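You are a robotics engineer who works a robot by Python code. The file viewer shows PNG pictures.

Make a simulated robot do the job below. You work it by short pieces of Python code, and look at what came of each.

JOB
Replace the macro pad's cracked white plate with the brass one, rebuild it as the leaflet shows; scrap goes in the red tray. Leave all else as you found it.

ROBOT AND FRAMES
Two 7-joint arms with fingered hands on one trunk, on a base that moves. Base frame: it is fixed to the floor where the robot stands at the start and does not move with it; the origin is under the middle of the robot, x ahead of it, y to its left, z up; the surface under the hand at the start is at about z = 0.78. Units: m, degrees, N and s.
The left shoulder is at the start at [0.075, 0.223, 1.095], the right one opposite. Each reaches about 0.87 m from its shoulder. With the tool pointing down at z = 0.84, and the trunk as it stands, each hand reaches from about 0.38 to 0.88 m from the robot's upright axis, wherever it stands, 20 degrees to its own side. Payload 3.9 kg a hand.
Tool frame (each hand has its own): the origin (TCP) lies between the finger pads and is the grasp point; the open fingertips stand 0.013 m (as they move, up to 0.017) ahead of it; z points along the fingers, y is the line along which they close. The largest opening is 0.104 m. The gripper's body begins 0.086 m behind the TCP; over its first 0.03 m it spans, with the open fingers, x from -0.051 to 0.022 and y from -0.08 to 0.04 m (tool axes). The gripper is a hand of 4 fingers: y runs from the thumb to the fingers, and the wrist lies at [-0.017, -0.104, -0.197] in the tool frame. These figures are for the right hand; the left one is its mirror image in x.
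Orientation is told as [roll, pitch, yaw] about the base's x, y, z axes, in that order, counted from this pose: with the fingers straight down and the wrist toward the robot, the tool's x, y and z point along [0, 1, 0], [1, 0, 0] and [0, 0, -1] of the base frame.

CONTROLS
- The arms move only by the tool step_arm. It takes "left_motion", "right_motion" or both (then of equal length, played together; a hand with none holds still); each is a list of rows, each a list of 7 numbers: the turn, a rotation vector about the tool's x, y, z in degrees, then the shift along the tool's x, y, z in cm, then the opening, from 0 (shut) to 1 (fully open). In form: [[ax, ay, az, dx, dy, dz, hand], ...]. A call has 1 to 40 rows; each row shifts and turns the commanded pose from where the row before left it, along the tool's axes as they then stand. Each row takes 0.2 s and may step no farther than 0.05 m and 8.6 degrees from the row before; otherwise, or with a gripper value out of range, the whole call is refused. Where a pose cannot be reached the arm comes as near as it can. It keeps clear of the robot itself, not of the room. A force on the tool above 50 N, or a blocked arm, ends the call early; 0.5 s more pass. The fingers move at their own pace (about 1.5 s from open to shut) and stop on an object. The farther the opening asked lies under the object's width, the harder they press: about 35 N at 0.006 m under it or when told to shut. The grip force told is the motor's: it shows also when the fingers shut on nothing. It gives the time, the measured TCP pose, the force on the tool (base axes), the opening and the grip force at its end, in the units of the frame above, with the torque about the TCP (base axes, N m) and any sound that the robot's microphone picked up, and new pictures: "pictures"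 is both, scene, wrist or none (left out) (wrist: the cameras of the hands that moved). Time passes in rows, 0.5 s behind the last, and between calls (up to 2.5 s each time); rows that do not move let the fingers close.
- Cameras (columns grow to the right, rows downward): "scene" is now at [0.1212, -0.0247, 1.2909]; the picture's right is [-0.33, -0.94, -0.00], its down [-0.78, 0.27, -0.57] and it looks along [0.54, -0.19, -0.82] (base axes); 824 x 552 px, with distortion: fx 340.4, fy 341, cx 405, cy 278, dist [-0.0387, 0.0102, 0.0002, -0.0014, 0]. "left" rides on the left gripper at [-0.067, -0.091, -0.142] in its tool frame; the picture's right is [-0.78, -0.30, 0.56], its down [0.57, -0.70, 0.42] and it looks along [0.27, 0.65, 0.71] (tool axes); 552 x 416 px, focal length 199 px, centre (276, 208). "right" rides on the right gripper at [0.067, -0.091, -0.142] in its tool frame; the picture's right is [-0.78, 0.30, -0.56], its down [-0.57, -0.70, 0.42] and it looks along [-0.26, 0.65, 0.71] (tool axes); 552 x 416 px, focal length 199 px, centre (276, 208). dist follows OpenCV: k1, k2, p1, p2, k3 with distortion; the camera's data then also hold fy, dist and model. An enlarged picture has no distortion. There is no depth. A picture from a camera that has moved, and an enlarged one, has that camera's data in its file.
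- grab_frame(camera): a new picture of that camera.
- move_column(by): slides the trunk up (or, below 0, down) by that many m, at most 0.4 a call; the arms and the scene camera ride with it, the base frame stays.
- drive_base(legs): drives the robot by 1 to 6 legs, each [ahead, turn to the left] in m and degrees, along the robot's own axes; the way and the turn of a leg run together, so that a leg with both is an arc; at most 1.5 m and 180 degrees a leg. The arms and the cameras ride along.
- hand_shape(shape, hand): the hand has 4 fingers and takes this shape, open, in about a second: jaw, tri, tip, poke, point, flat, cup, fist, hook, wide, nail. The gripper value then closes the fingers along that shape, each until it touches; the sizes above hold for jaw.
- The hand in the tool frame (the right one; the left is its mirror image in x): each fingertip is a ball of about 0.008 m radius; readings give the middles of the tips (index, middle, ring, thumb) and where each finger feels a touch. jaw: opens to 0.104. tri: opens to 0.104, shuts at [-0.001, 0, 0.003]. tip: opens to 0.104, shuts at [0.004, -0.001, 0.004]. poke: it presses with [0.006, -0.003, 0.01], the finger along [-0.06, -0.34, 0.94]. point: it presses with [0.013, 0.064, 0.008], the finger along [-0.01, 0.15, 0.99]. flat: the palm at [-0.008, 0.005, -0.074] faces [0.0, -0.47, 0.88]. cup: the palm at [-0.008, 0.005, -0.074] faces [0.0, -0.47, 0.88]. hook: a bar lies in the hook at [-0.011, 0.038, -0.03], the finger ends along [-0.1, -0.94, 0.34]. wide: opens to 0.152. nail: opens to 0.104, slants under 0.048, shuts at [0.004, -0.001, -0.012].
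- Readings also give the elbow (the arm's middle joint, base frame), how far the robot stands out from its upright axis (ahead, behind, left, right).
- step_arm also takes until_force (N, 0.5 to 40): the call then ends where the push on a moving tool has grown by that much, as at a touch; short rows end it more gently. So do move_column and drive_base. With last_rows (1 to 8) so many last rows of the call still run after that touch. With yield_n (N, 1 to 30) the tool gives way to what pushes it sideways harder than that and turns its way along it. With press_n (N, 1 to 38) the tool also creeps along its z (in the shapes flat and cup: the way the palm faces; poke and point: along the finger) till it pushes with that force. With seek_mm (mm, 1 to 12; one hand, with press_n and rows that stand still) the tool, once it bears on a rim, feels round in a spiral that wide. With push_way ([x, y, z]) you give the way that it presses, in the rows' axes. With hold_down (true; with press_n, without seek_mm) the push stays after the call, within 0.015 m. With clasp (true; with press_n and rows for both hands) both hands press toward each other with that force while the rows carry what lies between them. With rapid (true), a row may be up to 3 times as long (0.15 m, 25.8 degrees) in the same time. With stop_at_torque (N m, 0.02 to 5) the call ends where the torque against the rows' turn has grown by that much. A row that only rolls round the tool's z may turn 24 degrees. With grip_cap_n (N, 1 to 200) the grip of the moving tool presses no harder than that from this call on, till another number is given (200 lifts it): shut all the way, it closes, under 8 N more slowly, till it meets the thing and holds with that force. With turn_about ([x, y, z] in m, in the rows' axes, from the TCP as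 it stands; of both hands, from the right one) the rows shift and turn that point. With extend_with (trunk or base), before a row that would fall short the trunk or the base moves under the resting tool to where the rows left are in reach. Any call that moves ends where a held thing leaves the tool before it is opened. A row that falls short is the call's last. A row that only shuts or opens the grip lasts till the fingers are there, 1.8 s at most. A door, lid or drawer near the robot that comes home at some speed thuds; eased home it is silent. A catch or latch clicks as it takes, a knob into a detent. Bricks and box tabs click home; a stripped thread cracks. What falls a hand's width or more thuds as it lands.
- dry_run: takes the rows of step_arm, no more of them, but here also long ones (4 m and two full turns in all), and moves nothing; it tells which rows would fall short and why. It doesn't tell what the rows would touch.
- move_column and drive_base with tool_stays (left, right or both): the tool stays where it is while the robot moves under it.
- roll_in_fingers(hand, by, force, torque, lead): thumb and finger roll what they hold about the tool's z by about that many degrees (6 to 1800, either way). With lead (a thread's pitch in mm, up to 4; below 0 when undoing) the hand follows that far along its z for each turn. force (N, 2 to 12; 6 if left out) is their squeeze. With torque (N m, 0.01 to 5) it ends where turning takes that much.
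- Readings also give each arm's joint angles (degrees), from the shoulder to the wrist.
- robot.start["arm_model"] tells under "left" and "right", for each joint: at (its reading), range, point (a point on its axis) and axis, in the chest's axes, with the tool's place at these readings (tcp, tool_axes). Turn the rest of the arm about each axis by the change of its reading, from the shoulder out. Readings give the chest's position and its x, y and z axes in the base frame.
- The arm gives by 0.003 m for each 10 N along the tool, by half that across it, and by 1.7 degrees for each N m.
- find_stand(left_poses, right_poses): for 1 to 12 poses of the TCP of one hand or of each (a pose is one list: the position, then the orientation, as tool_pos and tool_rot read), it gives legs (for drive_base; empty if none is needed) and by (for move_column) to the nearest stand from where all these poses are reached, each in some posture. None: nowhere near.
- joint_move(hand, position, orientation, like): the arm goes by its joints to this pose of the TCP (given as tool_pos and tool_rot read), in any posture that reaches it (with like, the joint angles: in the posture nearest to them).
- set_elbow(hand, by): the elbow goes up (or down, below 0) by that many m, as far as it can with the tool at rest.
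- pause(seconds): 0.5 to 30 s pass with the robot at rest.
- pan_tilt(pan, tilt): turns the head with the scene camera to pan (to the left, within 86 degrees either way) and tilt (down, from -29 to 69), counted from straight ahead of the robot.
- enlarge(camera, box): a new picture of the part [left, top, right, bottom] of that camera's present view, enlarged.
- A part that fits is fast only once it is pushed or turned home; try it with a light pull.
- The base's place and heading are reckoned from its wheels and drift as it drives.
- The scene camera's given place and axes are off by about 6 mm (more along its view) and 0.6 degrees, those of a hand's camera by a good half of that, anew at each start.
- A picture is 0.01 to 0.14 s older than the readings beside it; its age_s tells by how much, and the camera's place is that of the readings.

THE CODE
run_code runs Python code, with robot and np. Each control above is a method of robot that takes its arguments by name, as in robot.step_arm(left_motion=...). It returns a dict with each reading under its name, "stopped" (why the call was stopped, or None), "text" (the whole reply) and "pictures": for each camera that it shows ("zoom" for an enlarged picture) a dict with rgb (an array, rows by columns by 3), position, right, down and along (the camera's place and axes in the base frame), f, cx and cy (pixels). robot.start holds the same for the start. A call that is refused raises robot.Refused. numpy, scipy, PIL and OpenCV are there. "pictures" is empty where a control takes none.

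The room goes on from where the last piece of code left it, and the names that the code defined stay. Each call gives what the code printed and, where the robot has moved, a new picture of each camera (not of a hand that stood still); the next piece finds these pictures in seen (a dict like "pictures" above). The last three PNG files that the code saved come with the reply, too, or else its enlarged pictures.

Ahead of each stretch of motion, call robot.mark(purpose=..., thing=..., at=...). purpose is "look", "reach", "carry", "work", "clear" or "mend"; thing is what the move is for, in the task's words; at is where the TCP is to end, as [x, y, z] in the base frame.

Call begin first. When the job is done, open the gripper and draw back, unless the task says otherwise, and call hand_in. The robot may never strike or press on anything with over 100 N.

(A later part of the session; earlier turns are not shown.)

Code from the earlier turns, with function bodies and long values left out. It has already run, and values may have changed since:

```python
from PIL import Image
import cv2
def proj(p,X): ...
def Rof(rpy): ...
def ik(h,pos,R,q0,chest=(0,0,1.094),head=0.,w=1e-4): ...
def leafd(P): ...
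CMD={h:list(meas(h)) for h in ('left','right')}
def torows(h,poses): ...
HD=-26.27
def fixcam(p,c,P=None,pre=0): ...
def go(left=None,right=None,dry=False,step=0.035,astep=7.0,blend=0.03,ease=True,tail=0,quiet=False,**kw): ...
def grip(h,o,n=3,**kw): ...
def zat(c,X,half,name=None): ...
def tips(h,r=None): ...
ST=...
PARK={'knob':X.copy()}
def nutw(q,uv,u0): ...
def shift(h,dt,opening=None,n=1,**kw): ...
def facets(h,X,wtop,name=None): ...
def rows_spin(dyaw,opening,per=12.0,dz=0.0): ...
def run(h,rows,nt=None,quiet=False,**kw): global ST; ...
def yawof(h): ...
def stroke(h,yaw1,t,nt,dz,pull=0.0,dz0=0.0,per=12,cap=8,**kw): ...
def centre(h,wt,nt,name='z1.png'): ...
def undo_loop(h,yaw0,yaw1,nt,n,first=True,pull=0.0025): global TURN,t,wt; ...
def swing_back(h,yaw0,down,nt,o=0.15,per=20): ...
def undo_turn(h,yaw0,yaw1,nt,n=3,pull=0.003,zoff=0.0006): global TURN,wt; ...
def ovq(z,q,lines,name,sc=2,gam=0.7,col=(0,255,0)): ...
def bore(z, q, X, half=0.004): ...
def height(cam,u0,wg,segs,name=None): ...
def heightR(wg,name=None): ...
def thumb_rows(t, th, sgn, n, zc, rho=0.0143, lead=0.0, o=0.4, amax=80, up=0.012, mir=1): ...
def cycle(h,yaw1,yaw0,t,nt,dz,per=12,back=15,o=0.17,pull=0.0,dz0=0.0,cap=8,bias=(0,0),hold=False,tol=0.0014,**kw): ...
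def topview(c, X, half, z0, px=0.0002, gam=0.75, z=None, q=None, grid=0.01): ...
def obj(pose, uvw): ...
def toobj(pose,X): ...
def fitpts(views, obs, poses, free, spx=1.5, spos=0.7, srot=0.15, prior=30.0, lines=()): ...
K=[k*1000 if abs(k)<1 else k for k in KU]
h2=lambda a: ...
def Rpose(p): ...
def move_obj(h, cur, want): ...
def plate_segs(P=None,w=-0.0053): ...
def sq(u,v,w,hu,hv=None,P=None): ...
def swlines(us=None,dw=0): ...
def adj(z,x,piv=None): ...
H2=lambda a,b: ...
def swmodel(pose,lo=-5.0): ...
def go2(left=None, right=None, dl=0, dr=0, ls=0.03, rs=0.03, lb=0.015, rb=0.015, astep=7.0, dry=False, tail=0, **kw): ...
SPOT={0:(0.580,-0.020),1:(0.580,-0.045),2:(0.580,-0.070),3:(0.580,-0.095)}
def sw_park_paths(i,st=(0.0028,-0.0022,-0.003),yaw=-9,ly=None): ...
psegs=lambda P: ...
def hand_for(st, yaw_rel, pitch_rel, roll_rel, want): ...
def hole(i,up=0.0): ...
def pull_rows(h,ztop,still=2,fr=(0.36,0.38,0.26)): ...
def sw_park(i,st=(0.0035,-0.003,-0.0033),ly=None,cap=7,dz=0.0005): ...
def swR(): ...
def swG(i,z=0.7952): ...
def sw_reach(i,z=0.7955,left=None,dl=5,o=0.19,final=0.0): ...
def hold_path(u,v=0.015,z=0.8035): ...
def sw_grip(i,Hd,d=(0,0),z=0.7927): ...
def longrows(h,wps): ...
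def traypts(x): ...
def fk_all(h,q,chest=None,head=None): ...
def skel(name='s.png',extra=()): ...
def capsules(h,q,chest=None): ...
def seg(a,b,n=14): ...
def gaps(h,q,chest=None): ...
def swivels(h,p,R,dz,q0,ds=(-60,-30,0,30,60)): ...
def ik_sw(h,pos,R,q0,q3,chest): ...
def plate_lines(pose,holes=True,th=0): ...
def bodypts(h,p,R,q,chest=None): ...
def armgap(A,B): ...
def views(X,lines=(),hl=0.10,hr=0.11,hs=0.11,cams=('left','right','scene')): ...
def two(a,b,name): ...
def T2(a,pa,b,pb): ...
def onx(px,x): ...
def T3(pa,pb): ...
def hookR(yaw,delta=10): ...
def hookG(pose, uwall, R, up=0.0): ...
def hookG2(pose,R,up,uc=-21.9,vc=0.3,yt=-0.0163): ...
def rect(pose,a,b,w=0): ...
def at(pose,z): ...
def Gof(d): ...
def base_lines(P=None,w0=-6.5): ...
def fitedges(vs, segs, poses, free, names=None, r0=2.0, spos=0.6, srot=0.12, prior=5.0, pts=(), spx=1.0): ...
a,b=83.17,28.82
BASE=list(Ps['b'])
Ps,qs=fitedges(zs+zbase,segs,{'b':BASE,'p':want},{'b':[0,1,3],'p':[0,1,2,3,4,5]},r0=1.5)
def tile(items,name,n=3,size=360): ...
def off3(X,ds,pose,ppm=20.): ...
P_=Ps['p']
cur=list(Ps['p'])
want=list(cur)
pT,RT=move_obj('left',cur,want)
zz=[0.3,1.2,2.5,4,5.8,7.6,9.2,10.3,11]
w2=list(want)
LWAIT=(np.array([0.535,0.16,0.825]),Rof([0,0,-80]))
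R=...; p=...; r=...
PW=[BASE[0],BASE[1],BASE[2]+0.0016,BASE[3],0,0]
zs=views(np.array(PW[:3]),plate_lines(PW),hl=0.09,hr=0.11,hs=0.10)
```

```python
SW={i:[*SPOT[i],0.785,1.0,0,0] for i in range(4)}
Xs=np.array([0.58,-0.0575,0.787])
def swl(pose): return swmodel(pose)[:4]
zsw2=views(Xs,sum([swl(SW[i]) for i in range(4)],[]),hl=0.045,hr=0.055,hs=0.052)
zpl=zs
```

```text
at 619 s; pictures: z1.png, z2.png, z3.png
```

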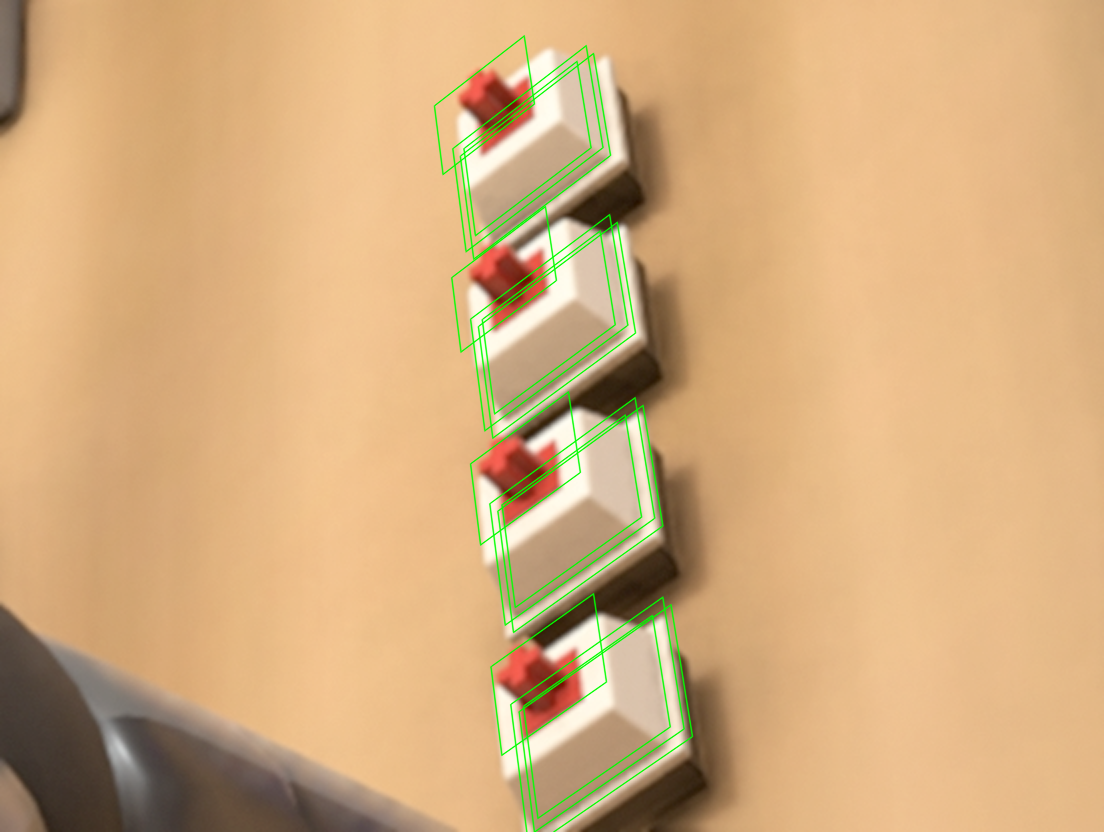

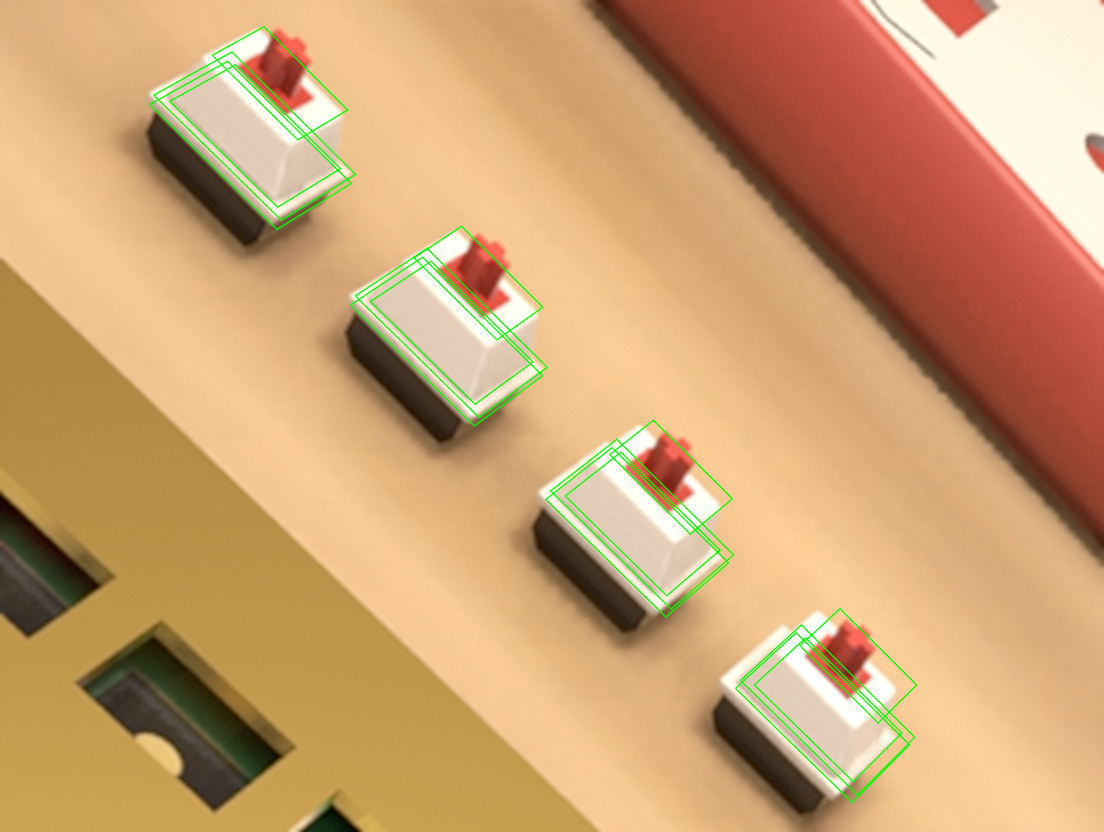

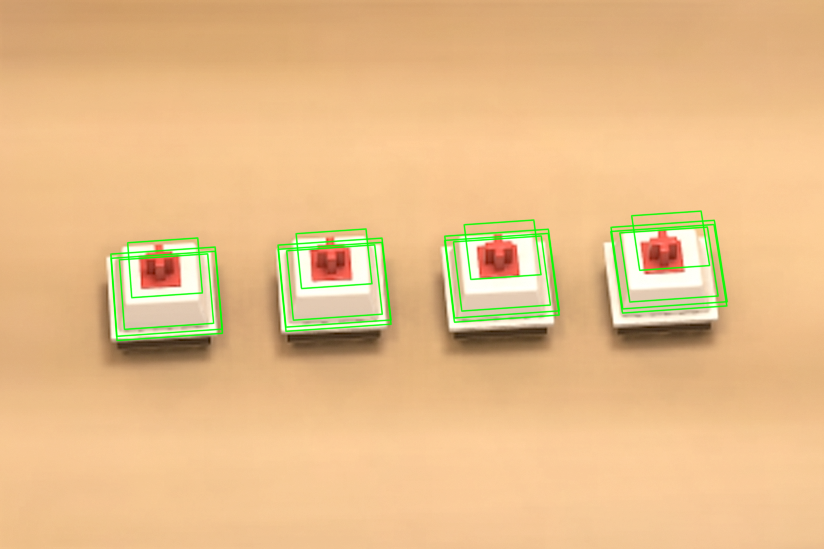

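```python
sc_=[[(106,254),(111,339),(219,337),(214,251),(159,254)],[(276,246),(281,331),(389,327),(383,243),(330,247)],[(441,241),(447,328),(555,321),(548,235),(497,243)],[(604,242),(612,325),(719,317),(711,236),(662,240)]]
lf=[[(522,660),(612,706),(602,612)],[(500,453),(588,495),(578,408)],[(492,262),(574,298),(567,219)],[(480,86),(563,122),(552,48)]]
rt=[[(288,43),(292,143),(149,95)],[(488,248),(490,345),(350,297)],[(673,445),(678,542),(539,494)],[(852,635),(856,727),(721,680)]]
obs=[]
for i in range(4):
    obs+=[(2,i,m,px) for m,px in zip([(-7.8,7.8,1),(-7.8,-7.8,1),(7.8,-7.8,1),(7.8,7.8,1),(0,0,11.3)],sc_[i])]
    obs+=[(0,i,m,H2(*px)) for m,px in zip([(0,0,11.3),(-5.5,-5.5,6.6),(5.5,-5.5,6.6)],lf[i])]
    obs+=[(1,i,m,H2(*px)) for m,px in zip([(0,0,11.3),(5.5,-5.5,6.6),(-7.8,-7.8,1)],rt[i])]
Ps,qs=fitpts(zsw2,obs,SW,{i:[0,1,3] for i in range(4)})
SW={i:list(Ps[i]) for i in range(4)}
for j in range(3): ovq(zsw2[j],qs[j],sum([swl(SW[i]) for i in range(4)],[]),f'z{j+1}.png',sc=1 if j==2 else 2)
for i in range(4):
    p,R=PARK[f'sw{i}']['cmd'];print(i,(R.T@(np.array(SW[i][:3])-p)*1000).round(1))
hs=[]
for k in K: hs+=[((1,2),'p',(k-7.05,-7.05,0),(k+7.05,-7.05,0)),((0,),'p',(k-7.05,-7.05,0),(k-7.05,7.05,0)),((1,2),'p',(k+7.05,-7.05,0),(k+7.05,7.05,0))]
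Ps,qs=fitedges(zpl,[((0,1,2),'p',(-a,b,0),(a,b,0)),((1,),'p',(-a,-b,0),(-a,b,0)),((0,1,2),'p',(a,-b,0),(a,b,0)),((0,),'p',(-a,-b,0),(a,-b,0))]+hs,{'p':PW},{'p':[0,1,2,3]})
PB=list(Ps['p'])
```

```text
0 [579.88 -19.31 785.    -0.57   0.     0.  ] sd [0.53, 0.46, 0.71]
1 [579.73 -44.45 785.    -0.85   0.     0.  ] sd [0.53, 0.46, 0.68]
2 [578.8  -69.09 785.    -0.22   0.     0.  ] sd [0.54, 0.47, 0.72]
3 [577.74 -93.32 785.    -0.21   0.     0.  ] sd [0.55, 0.47, 0.7]
 rms px 1.95 bad [(2, 2, (7.8, 7.8, 1), [-2.6, 4.6]), (0, 2, (0, 0, 11.3), [-4.7, -1.4]), (1, 2, (0, 0, 11.3), [4.9, -1.6]), (1, 3, (0, 0, 11.3), [4.9, -2.1])] lines []
 cams [[-0.63, -0.44, 1.25, -0.16, -0.01, -0.05], [0.05, 0.32, 0.59, -0.03, -0.01, 0.01], [0.59, 0.12, -0.0, 0.05, 0.1, 0.05]]
0 [ 4.  -2.4 -3.4]
1 [ 3.9 -2.5 -3.5]
2 [ 4.9 -4.7 -3.7]
3 [ 4.8 -5.5 -2.9]
  left [-0.04  0.08 -0.08 -0.21  0.   -0.05] 0(138):-0.08 2(45):-0.14 3(93):0.10 5(5):0.06 8(9):-0.01 11(11):0.05 14(11):0.06
  right [-0.52 -0.24 -0.03  0.04 -0.04  0.04] 0(138):0.07 1(41):0.14 2(48):0.03 4(7):-0.06 6(11):-0.09 7(7):-0.04 9(11):-0.04 10(7):-0.01 12(11):-0.00 13(7):-0.00 15(11):-0.01
  scene [ 0.55  0.18  0.11 -0.03  0.05  0.01] 0(138):-0.18 2(48):-0.03 4(11):-0.01 6(11):-0.05 7(11):0.02 9(11):-0.01 10(11):0.04 12(11):0.03 13(11):0.08 15(11):0.06
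p [486.35 -71.16 798.85   1.04   0.     0.  ] sd [0.38, 0.39, 0.41, 0.11]
at 619 s; pictures: z1.png, z2.png, z3.png
```

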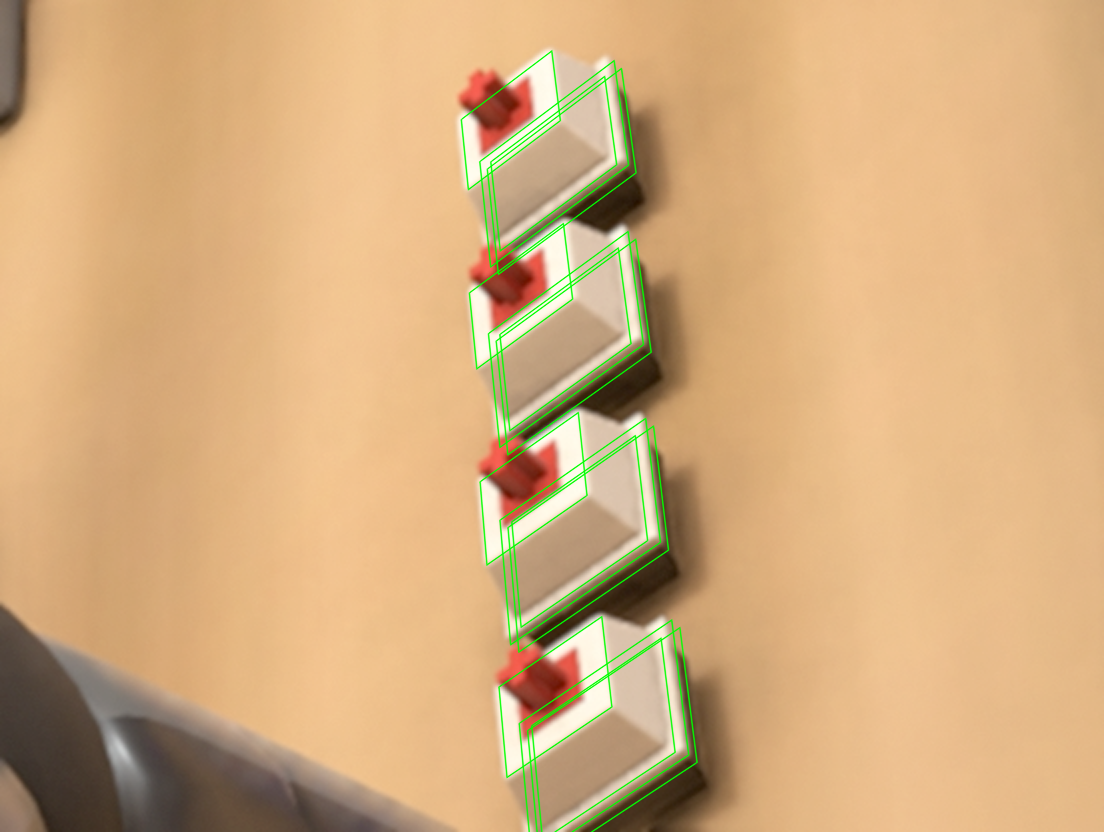

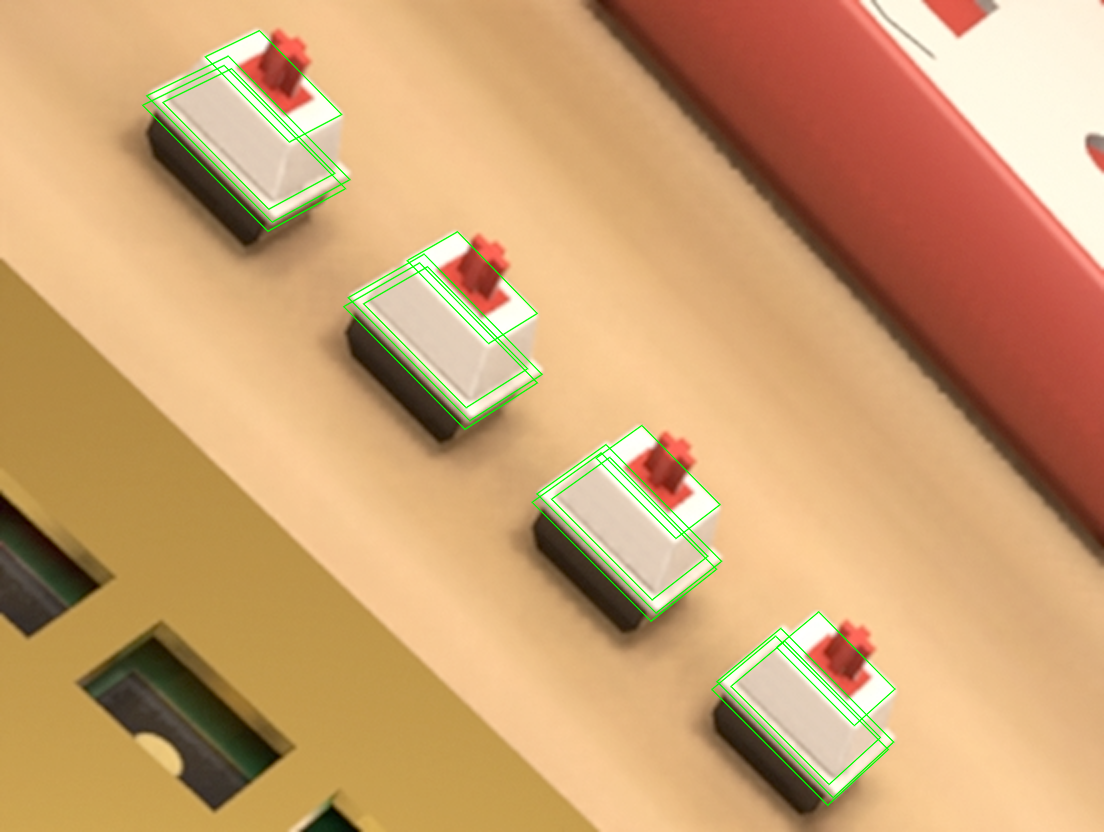

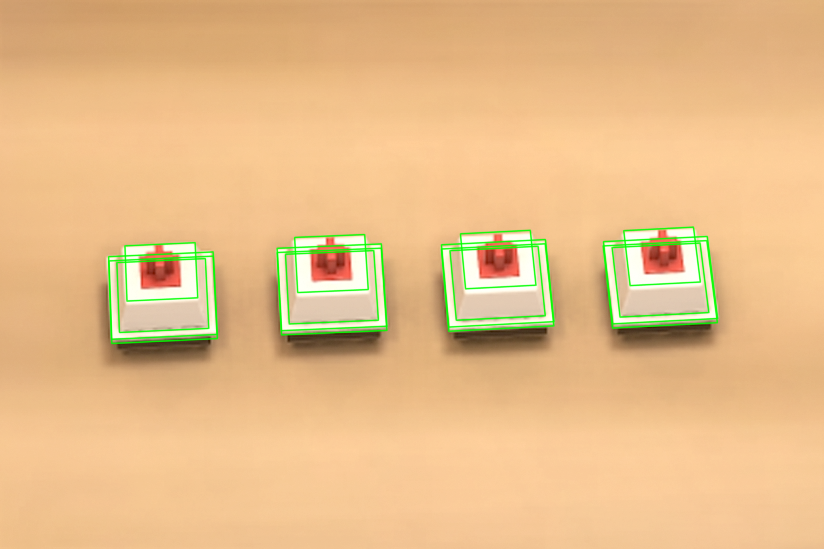

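```python
STT=np.array([0.0039,-0.0008,-0.0039])
def swgrip_pose(i):
    R=Rof([0,-1.5,SW[i][3]-10]);return np.array(SW[i][:3])-R@STT,R
G,R=swgrip_pose(3);print(G)
Wr=[(np.array([0.33,-0.125,0.85]),Rof([0,2,0]),0.19),(np.array([0.54,-0.098,0.825]),R,0.19),(G+[0,0,0.022],R,0.19),(G,R,0.19)]
PS,r=go2(right=Wr,rs=0.03,rb=0.025,dry=True)
q=np.array(ST['right_joint angles']);ch=np.array(ST['chest position'])
for p_,R_,o_ in PS['right'][::2]:
    q,e=ik('right',p_,R_,q,ch,HD);print(p_.round(3),q.round(0),round(e,3),min(gaps('right',q,ch).values()),round(float(leafd(np.array([p_+R_@np.array(x) for x in ([-0.051,0.04,-0.05],[-0.051,0.0,-0.03],[-0.05,0.02,-0.13])]))),3))
```

```text
[ 0.5779 -0.0973  0.7811]
14 every row is in reach
[ 0.293 -0.187  0.85 ] [  2.  31. -52. 141.   5. -88.  32.] 0.0 0.141 0.066
[ 0.323 -0.138  0.85 ] [  7.  22. -59. 134.  -4. -90.  39.] 0.0 0.133 0.06
[ 0.376 -0.119  0.845] [ 13.  14. -59. 123.  -5. -89.  42.] 0.0 0.106 0.057
[ 0.433 -0.112  0.838] [ 20.   8. -57. 110.  -4. -86.  44.] 0.0 0.082 0.068
[ 0.49  -0.104  0.831] [ 27.   3. -55.  97.  -4. -82.  47.] 0.0 0.078 0.087
[ 0.546 -0.098  0.82 ] [ 35.  -3. -54.  82.  -3. -76.  50.] 0.0 0.093 0.125
[ 0.578 -0.097  0.79 ] [ 39.  -6. -54.  69.  -1. -68.  52.] 0.0 0.093 0.16
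at 619 s; pictures: scene
```

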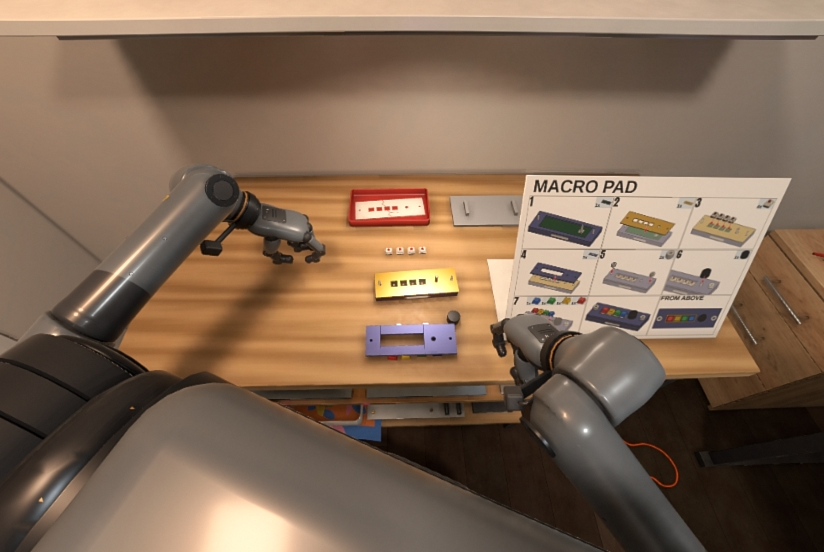

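```python
Wr=[(np.array([0.33,-0.125,0.85]),Rof([0,2,0]),0.19),(np.array([0.545,-0.098,0.826]),R,0.19),(G+[0,0,0.028],R,0.19),(G+[0,0,0.008],R,0.19),(G,R,0.19)]
robot.mark(purpose='reach',thing='switch 4',at=G.round(4).tolist())
r=go2(right=Wr,rs=0.026,rb=0.014,tail=1)
print(r['right_fingertips'],r.get('right_touch'))
print([toobj(SW[3],t).round(1) for t in tips('right')[[0,3]]])
zs=views(np.array(SW[3][:3])+[0,0,0.003],swl(SW[3]),hl=0.035,hr=0.035,hs=0.04)
```

```text
t=622.6 stopped=None
 right: pos [0.5782, -0.0991, 0.781] rot [-0.1, -1.4, -10.2] F [-0.8, -0.5, 0.0] T [-0.01, -0.01, -0.01] w 0.0207 gf 0.2 tips [0.0082, 0.0168, -0.0124] [-0.0003, -0.019, -0.0126]
  right cmd-aim [ 0.2  0.2 -0.2] cam-cmd [-1.4 -0.9 -0.1] read-cmd [ 0.1 -2.   0.1]
[[0.0082, 0.0168, -0.0124], [-0.0105, -0.0038, -0.046], [-0.03, -0.0064, -0.0536], [-0.0003, -0.019, -0.0126]] None
[array([[-0.5, 17.8,  8.7]]), array([[  1.7, -18.9,   8.1]])]
at 623 s; pictures: scene, right, z1.png, z2.png, z3.png
```

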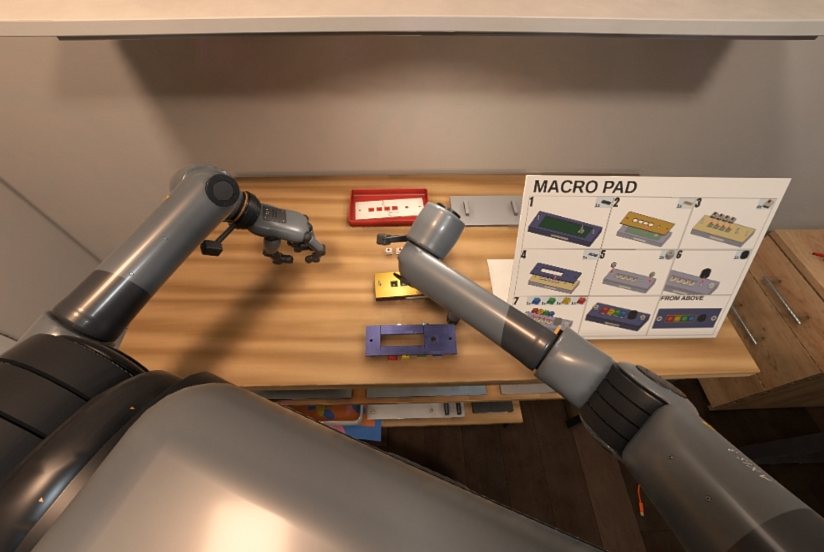

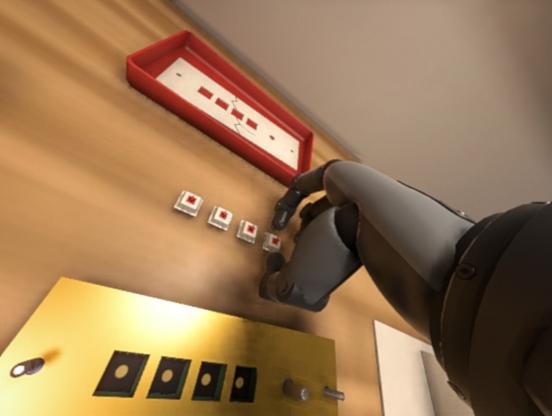

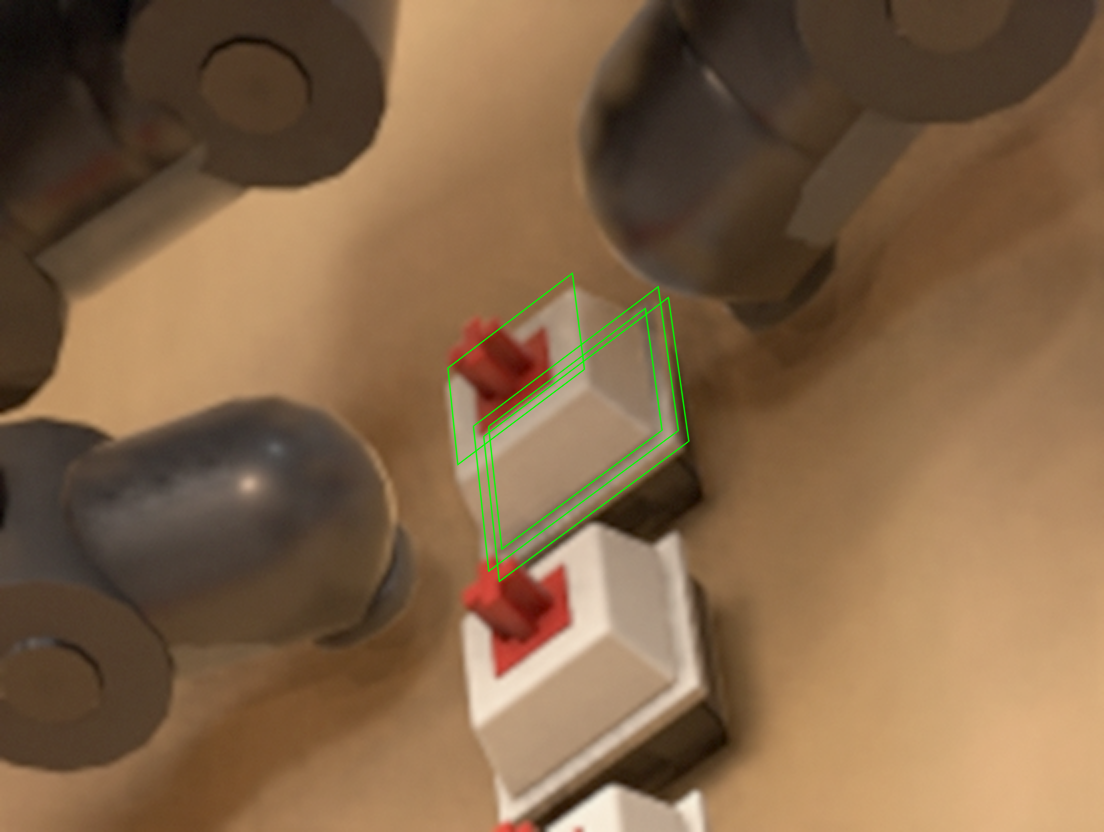

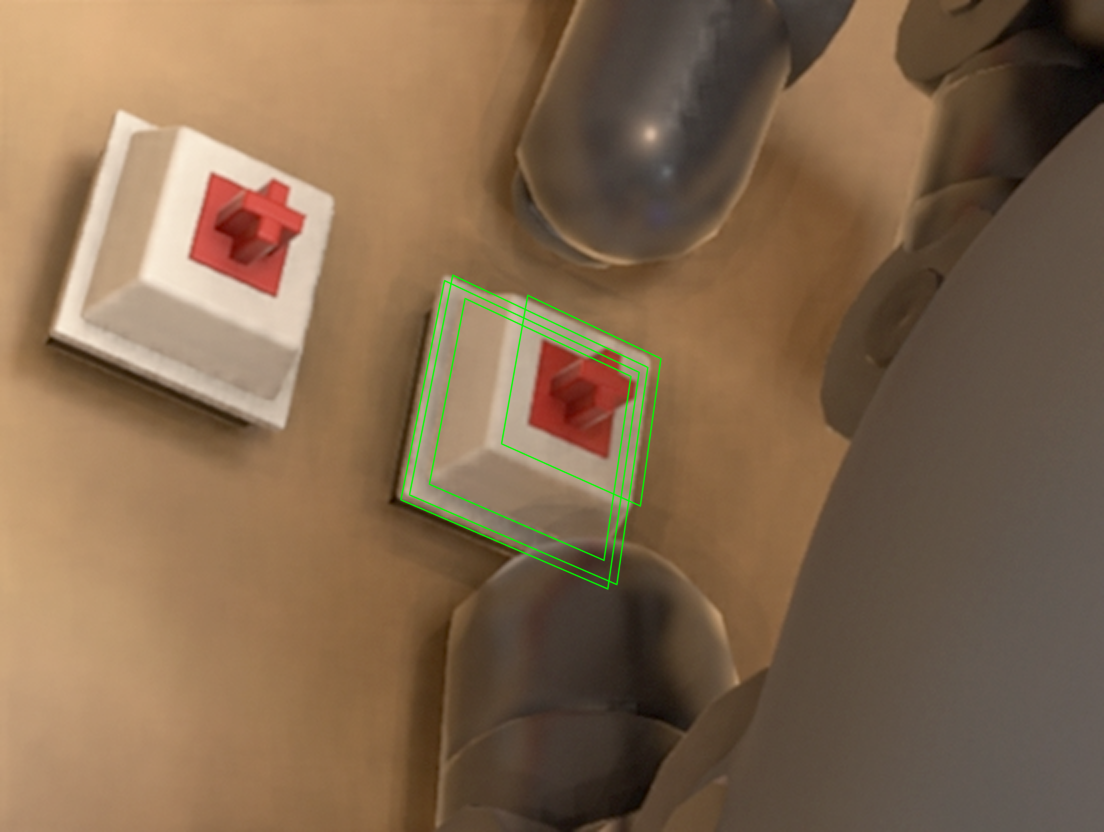

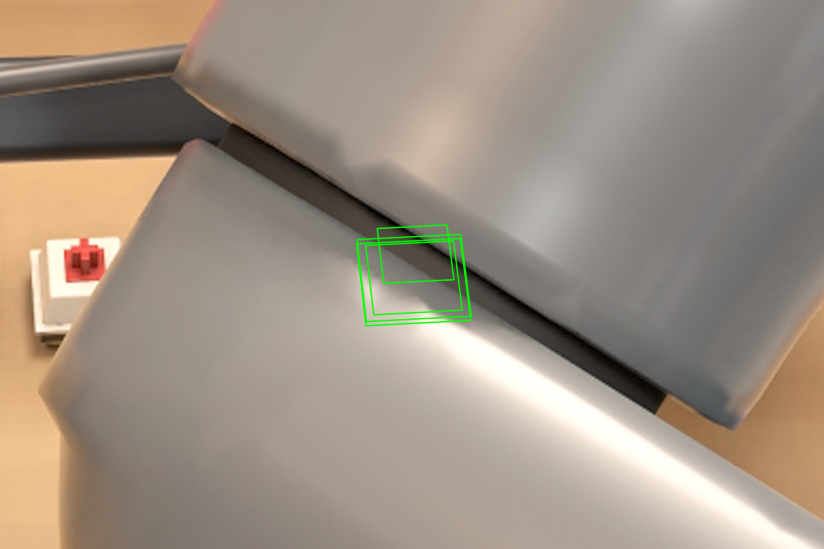

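```python
def holep(i,up): return [*obj(PB,[K[i]/1000,0,up])[0],PB[3],0,0]
def sw_take(i):
    r=grip('right',0.0,3,grip_cap_n=4);print(r['right_fingertips'][0],r['right_fingertips'][3],r.get('right_touch'))
    t=r.get('right_touch');return t and t[0] is not None and t[3] is not None and r['right_gripper_width']>0.006
def sw_carry(i,up=0.007,corr=(0,0,0)):
    p,R=CMD['right'];t=np.array(ST['right_fingertips'])
    pT,RT=move_obj('right',SW[i],holep(i,up));pT=pT+np.array(corr)
    robot.mark(purpose='carry',thing=f'switch {i+1} into its hole',at=(pT-[0,0,0.0055]).round(4).tolist())
    W=[(p+[0,0,0.004],R,0.0),(p+[-0.002,0,0.03],R,0.0),(np.array([0.535,(p[1]+pT[1])/2,0.817]),RT,0.0),(pT+[0,0,0.011],RT,0.0),(pT,RT,0.0)]
    r=go2(right=W,rs=0.017,rb=0.008,tail=1);print(r['right_fingertips'][0],r['right_fingertips'][3],r.get('right_touch'));return r
if sw_take(3):
    r=sw_carry(3)
    cur=holep(3,0.007)
    zs=views(np.array(cur[:3]),swmodel(cur)+plate_lines(PB)[1:5],hl=0.04,hr=0.04,hs=0.04)
```

```text
t=624.1 stopped=None
 right: pos [0.5783, -0.0988, 0.7808] rot [-0.1, -1.4, -10.2] F [0.2, -0.4, 0.2] T [0.02, 0.01, -0.03] w 0.0086 gf 3.8 tips [0.0085, 0.01, -0.0122] [0.0001, -0.0162, -0.0134]
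 extra {'left_mean force': [-0.03, -0.06, 0.12], 'right_mean force': [-0.16, 0.09, 0.03], 'right_touch': [[0.0032, 0.0051, -0.0052], None, None, [-0.0008, -0.0093, -0.0058]]}
[0.0085, 0.01, -0.0122] [0.0001, -0.0162, -0.0134] [[0.0032, 0.0051, -0.0052], None, None, [-0.0008, -0.0093, -0.0058]]
t=626.4 stopped=None
 right: pos [0.4874, -0.089, 0.8007] rot [-0.1, -1.7, -9.1] F [-1.0, -0.4, -0.4] T [-0.05, 0.0, 0.01] w 0.0085 gf 3.9 tips [0.0085, 0.01, -0.0122] [0.0001, -0.0162, -0.0134]
 extra {'right_touch': [[0.0028, 0.0052, -0.0047], None, None, [-0.0003, -0.01, -0.0049]]}
  right cmd-aim [-0.2 -0.6  0. ] cam-cmd [-0.5  0.4 -0.3] read-cmd [ 0.5 -0.8 -1.1]
[0.0085, 0.01, -0.0122] [0.0001, -0.0162, -0.0134] [[0.0028, 0.0052, -0.0047], None, None, [-0.0003, -0.01, -0.0049]]
at 626 s; pictures: scene, right, z1.png, z2.png, z3.png
```

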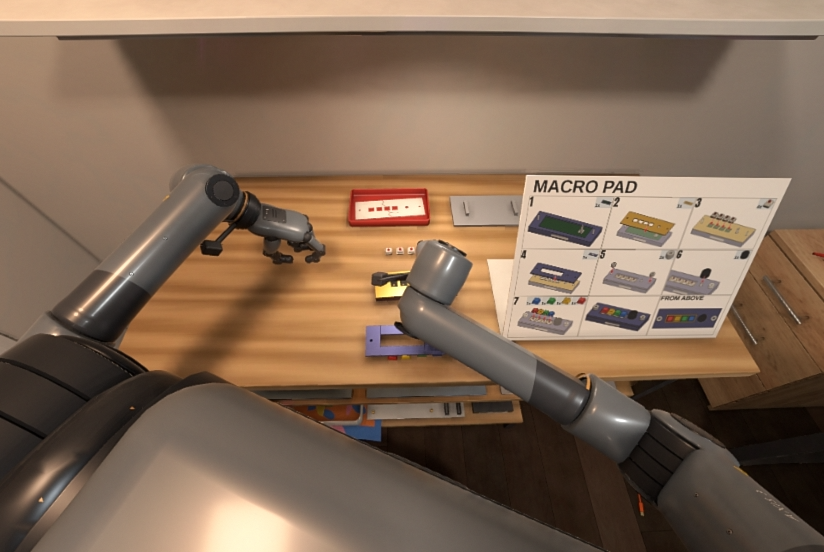

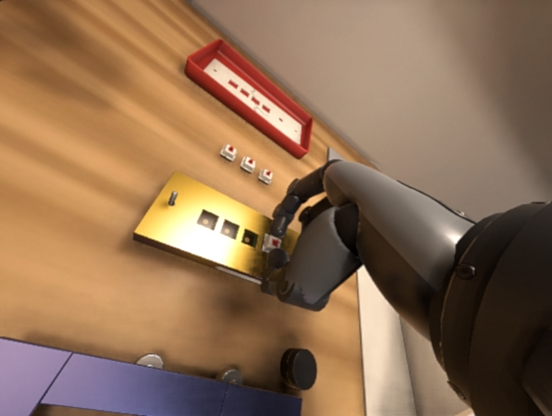

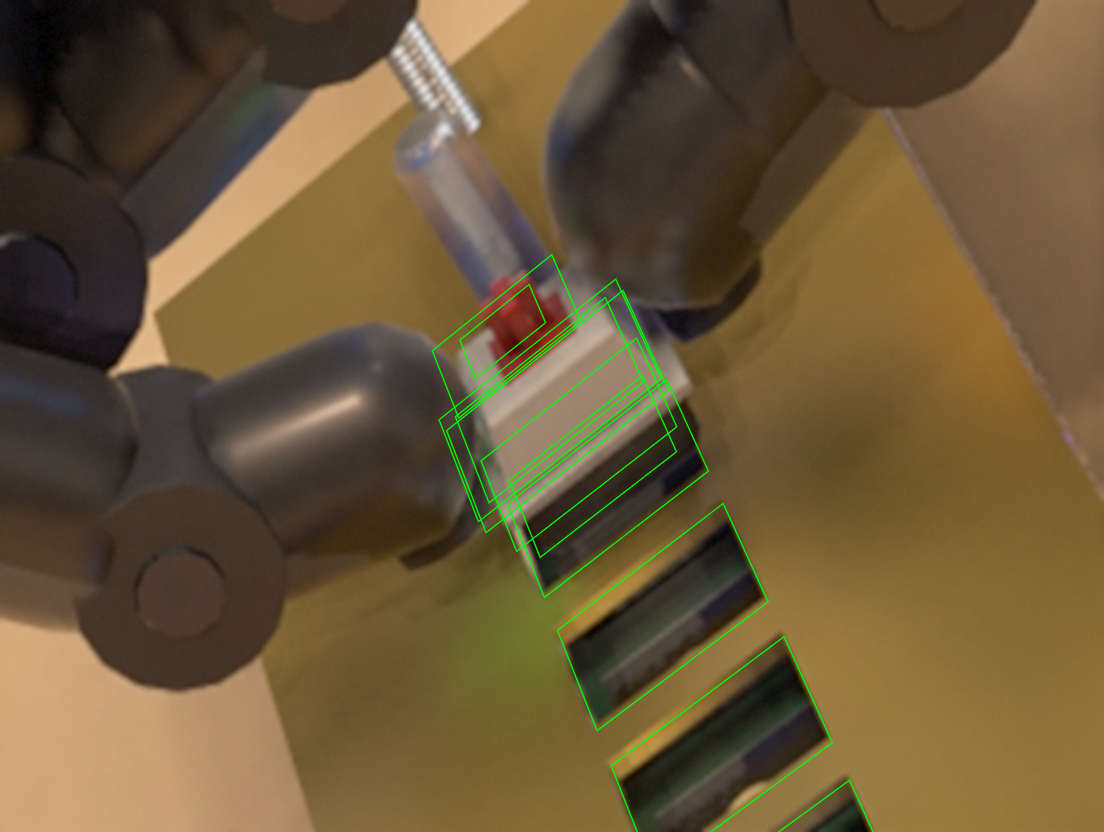

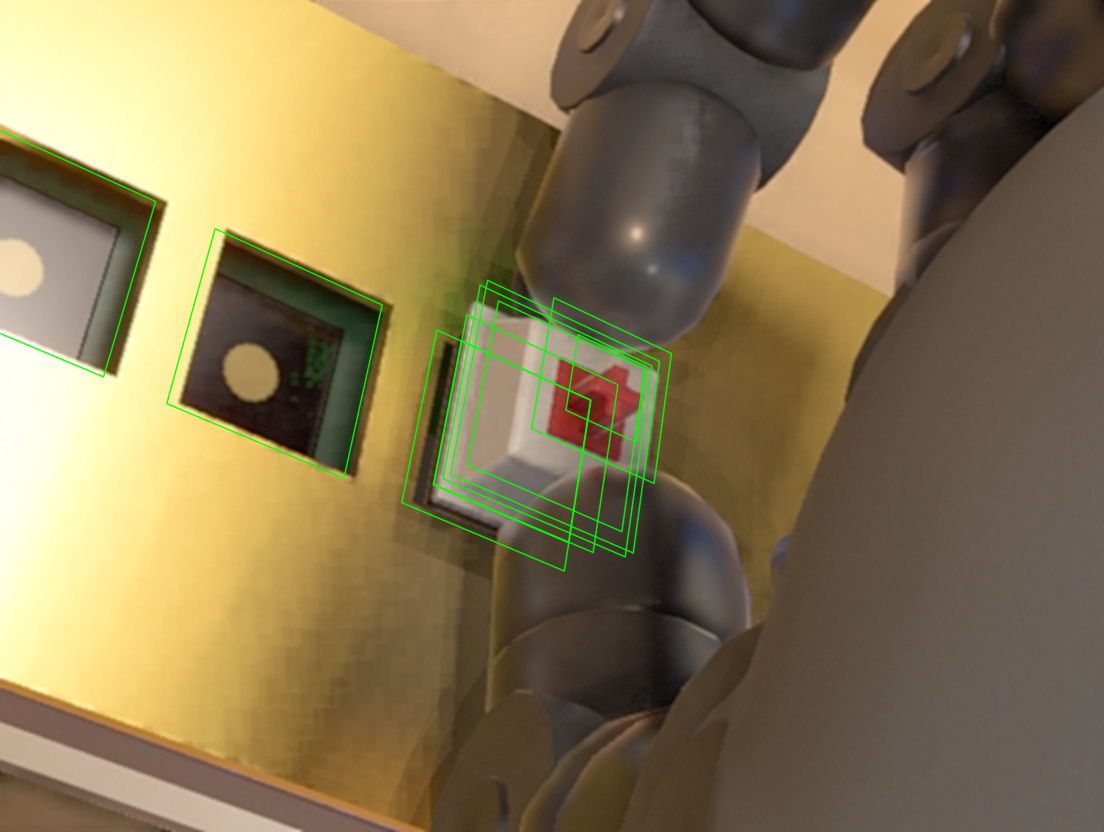

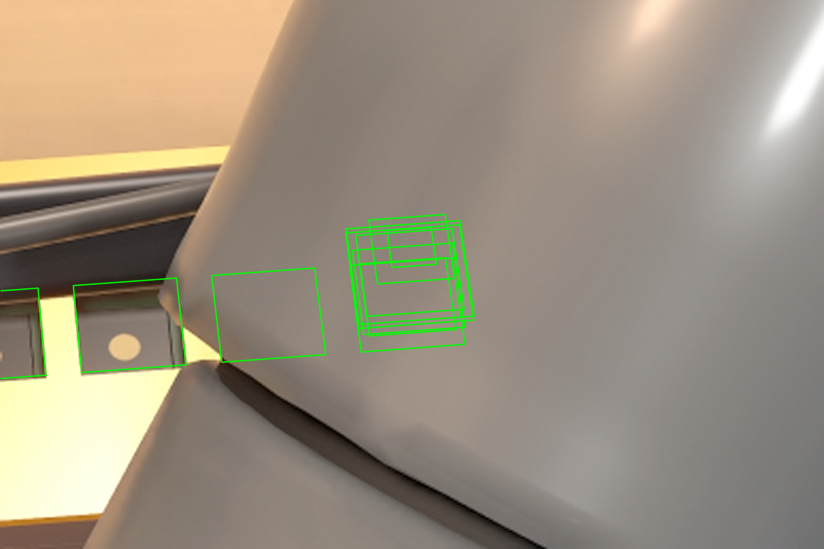

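```python
def swsegs(i,nb=None):
    F=7.7;T=5.45;Q=2.95
    S=[((0,1),'s',(-F,-F,0),(-F,F,0)),((0,1),'s',(-T,-T,6.6),(-T,T,6.6)),((1,),'s',(-T,-T,6.6),(1,-T,6.6)),((1,),'s',(-F,-F,0),(-2,-F,0)),
       ((0,1),'s',(-Q,-Q,6.6),(-Q,Q,6.6)),((1,),'s',(-Q,-Q,6.6),(Q,-Q,6.6)),((1,),'s',(-6.5,-6.5,1),(-T,-T,6.6)),((0,),'s',(-F,-F,0),(0,-F,0)),((0,),'s',(-6.9,6.9,-0.5),(-6.9,6.9,-3)),((0,),'s',(-6.9,-6.9,-0.5),(-6.9,-6.9,-3))]
    h=7.05
    for j in range(max(0,i-2),i+1):
        k=K[j];S+=[((0,1),'p',(k-h,-h,0),(k-h,h,0))]
        if j<i: S+=[((0,1),'p',(k-h,-h,0),(k+h,-h,0)),((0,),'p',(k-h,h,0),(k+h,h,0))]
    S+=[((0,1),'p',(K[i]-45,b,0),(K[i]-15,b,0)),((0,),'p',(K[i]-25,-b,0),(K[i]+5,-b,0))]
    return S
obs=[(0,'s',(-7.7,-7.7,1),H2(686,376)),(0,'s',(-7.7,-7.7,0),H2(692,387)),(0,'s',(-5.45,5.45,6.6),H2(489,427)),(0,'s',(-5.45,-5.45,6.6),H2(598,338)),
 (1,'s',(-7.7,7.7,1),H2(470,304)),(1,'s',(-7.7,-7.7,1),H2(431,499)),(1,'s',(-5.45,5.45,6.6),H2(533,318)),(1,'s',(-5.45,-5.45,6.6),H2(510,454)),(1,'s',(-2.95,2.95,6.6),H2(560,359)),(1,'s',(-2.95,-2.95,6.6),H2(548,433)),(1,'s',(2.95,-2.95,6.6),H2(619,463))]
k=K[2];h=7.05
obs+=[(0,'p',m,H2(*px)) for m,px in (((k+h,h,0),(558,632)),((k+h,-h,0),(723,505)),((k-h,-h,0),(767,602)),((k-h,h,0),(597,728)))]
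obs+=[(1,'p',m,H2(*px)) for m,px in (((k-h,h,0),(227,231)),((k+h,h,0),(392,305)),((k+h,-h,0),(356,480)),((k-h,-h,0),(180,404)),((K[3]-h,-h,0),(414,502)))]
Ps,qs=fitpts(zs[:2],obs,{'p':PB,'s':cur},{'p':[],'s':[0,1,2,3,4,5]},spos=1.0)
print(toobj(PB,obj(Ps['s'],[0,0,-0.005]))-[K[3],0,0])
Ps,qs=fitedges(zs[:2],swsegs(3),{'p':PB,'s':list(Ps['s'])},{'p':[],'s':[0,1,2,3,4,5]},{0:'z1.png',1:'z2.png'},r0=1.0,spos=1.0)
print(toobj(PB,obj(Ps['s'],[0,0,-0.005]))-[K[3],0,0])
p,R=CMD['right'];print('in tool',(R.T@(Ps['s'][:3]-p)*1000).round(2))
```

```text
p [486.35 -71.16 798.85   1.04   0.     0.  ] sd []
s [484.56 -82.54 805.     0.96  -0.48   2.21] sd [0.24, 0.28, 0.33, 1.18, 2.11, 1.12]
 rms px 1.98 bad [(0, 's', (-5.45, -5.45, 6.6), [7.1, -8.3])] lines []
 cams [[-0.14, 0.2, 0.03, 0.0, -0.05, -0.05], [-0.06, 0.73, -0.27, -0.01, 0.05, 0.02]]
[[-1.2878 -2.1891  1.1491]]
  left [ 0.02  0.25 -0.24 -0.02 -0.01  0.02] 0(10):0.30 1(10):-0.25 4(9):0.02 7(7):0.14 8(8):0.31 9(9):-0.02 10(4):0.06 11(11):-0.05 13(11):0.03 14(11):-0.03 15(8):0.14 16(11):-0.05 18(13):0.01
  right [-0.15  0.65 -0.37 -0.01  0.02  0.01] 0(12):-0.02 1(10):-0.13 2(8):-0.06 3(9):-0.06 4(9):0.04 5(9):0.06 6(8):0.13 11(6):0.01 13(11):0.03 14(11):-0.01 16(11):-0.02 17(5):-0.08
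p [486.35 -71.16 798.85   1.04   0.     0.  ] sd []
s [485.32 -83.3  804.97   2.23  -5.79  -3.31] sd [0.13, 0.2, 0.22, 0.93, 1.35, 1.01]
[[-0.0597 -0.9555  1.1507]]
in tool [ 4.58 -2.22 -3.24]
at 626 s; pictures: z1.png, z2.png
```

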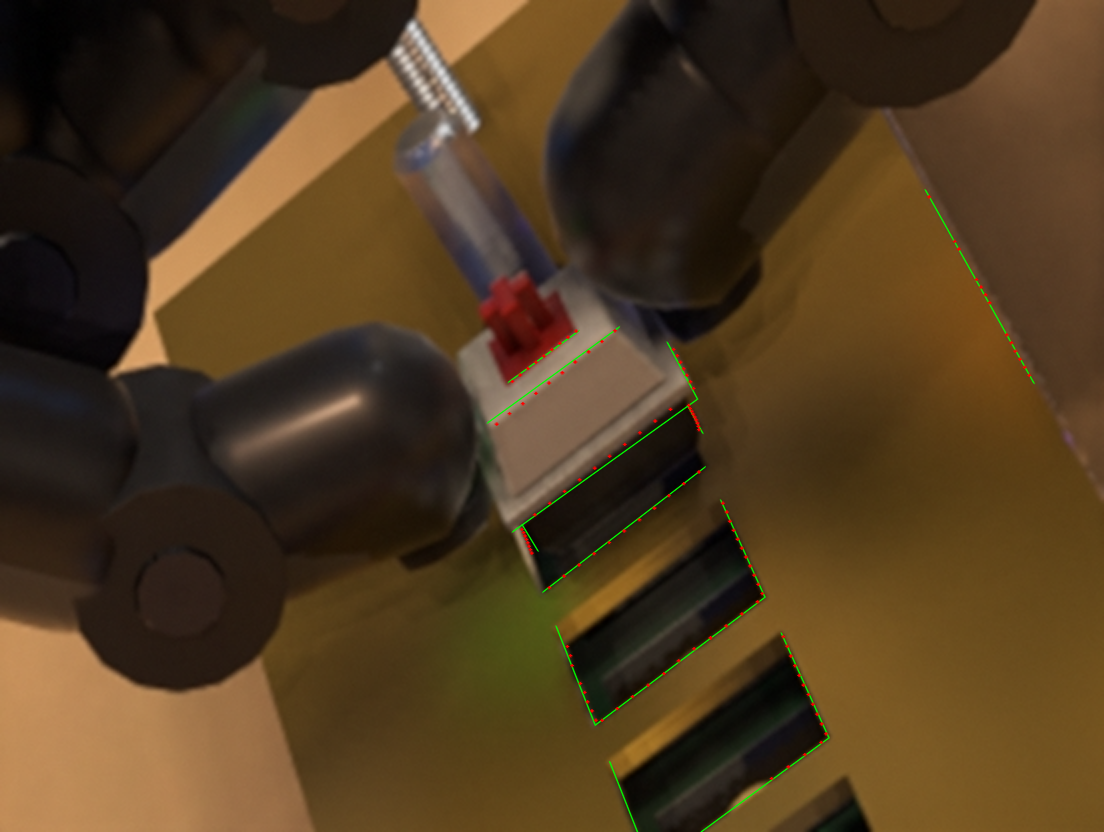

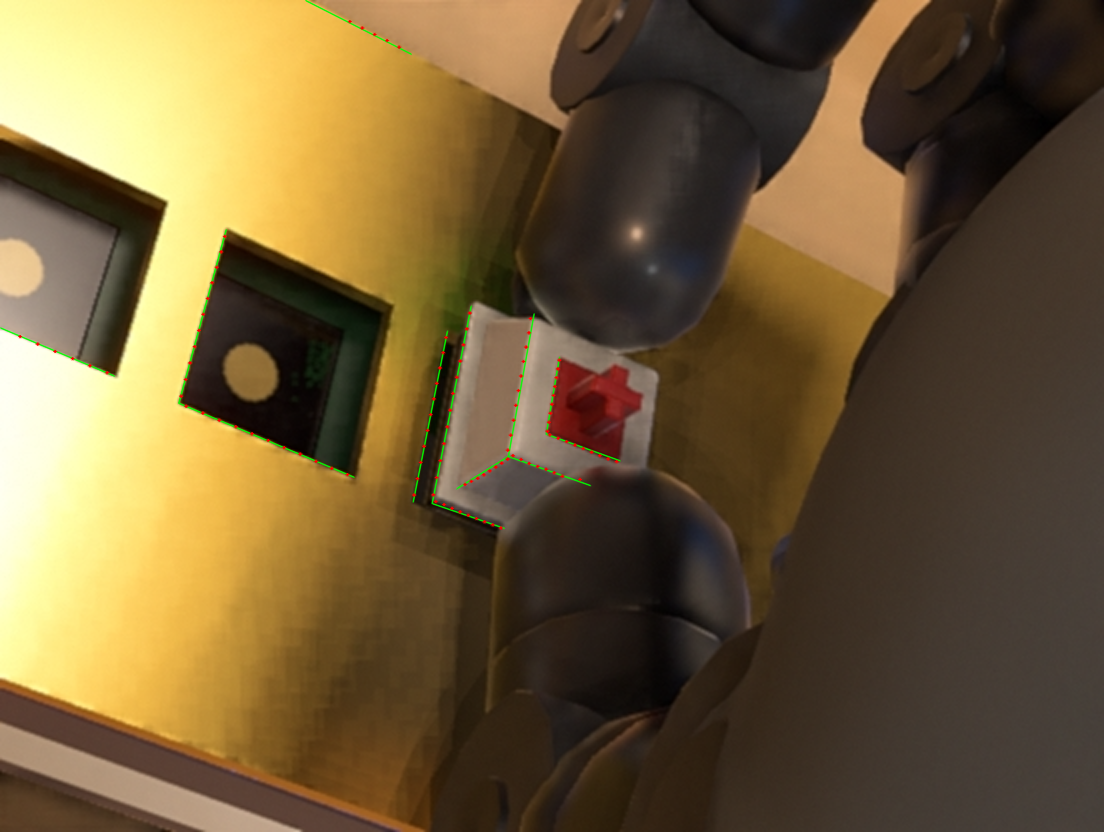

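```python
Xh=np.array(Ps['s'][:3])+[0,0,0.003]
zh=[zat('left',Xh,0.022),zat('right',Xh,0.022)]
Xp=np.array(SW[2][:3])+[0,0,0.003]
zp=[zat('left',Xp,0.022),zat('right',Xp,0.022)]
def up2(z,s=2,g=0.8): return (255*(cv2.resize(z['rgb'],None,fx=s,fy=s,interpolation=cv2.INTER_CUBIC)/255.)**g).astype(np.uint8)
Image.fromarray(up2(zh[0],g=0.65)).save('z1.png');Image.fromarray(up2(zh[1],g=0.75)).save('z2.png')
Image.fromarray(np.hstack([up2(zp[0])[100:732,250:850],up2(zp[1])[100:732,250:850]])).save('z3.png')
```

```text
at 626 s; pictures: z1.png, z2.png, z3.png
```

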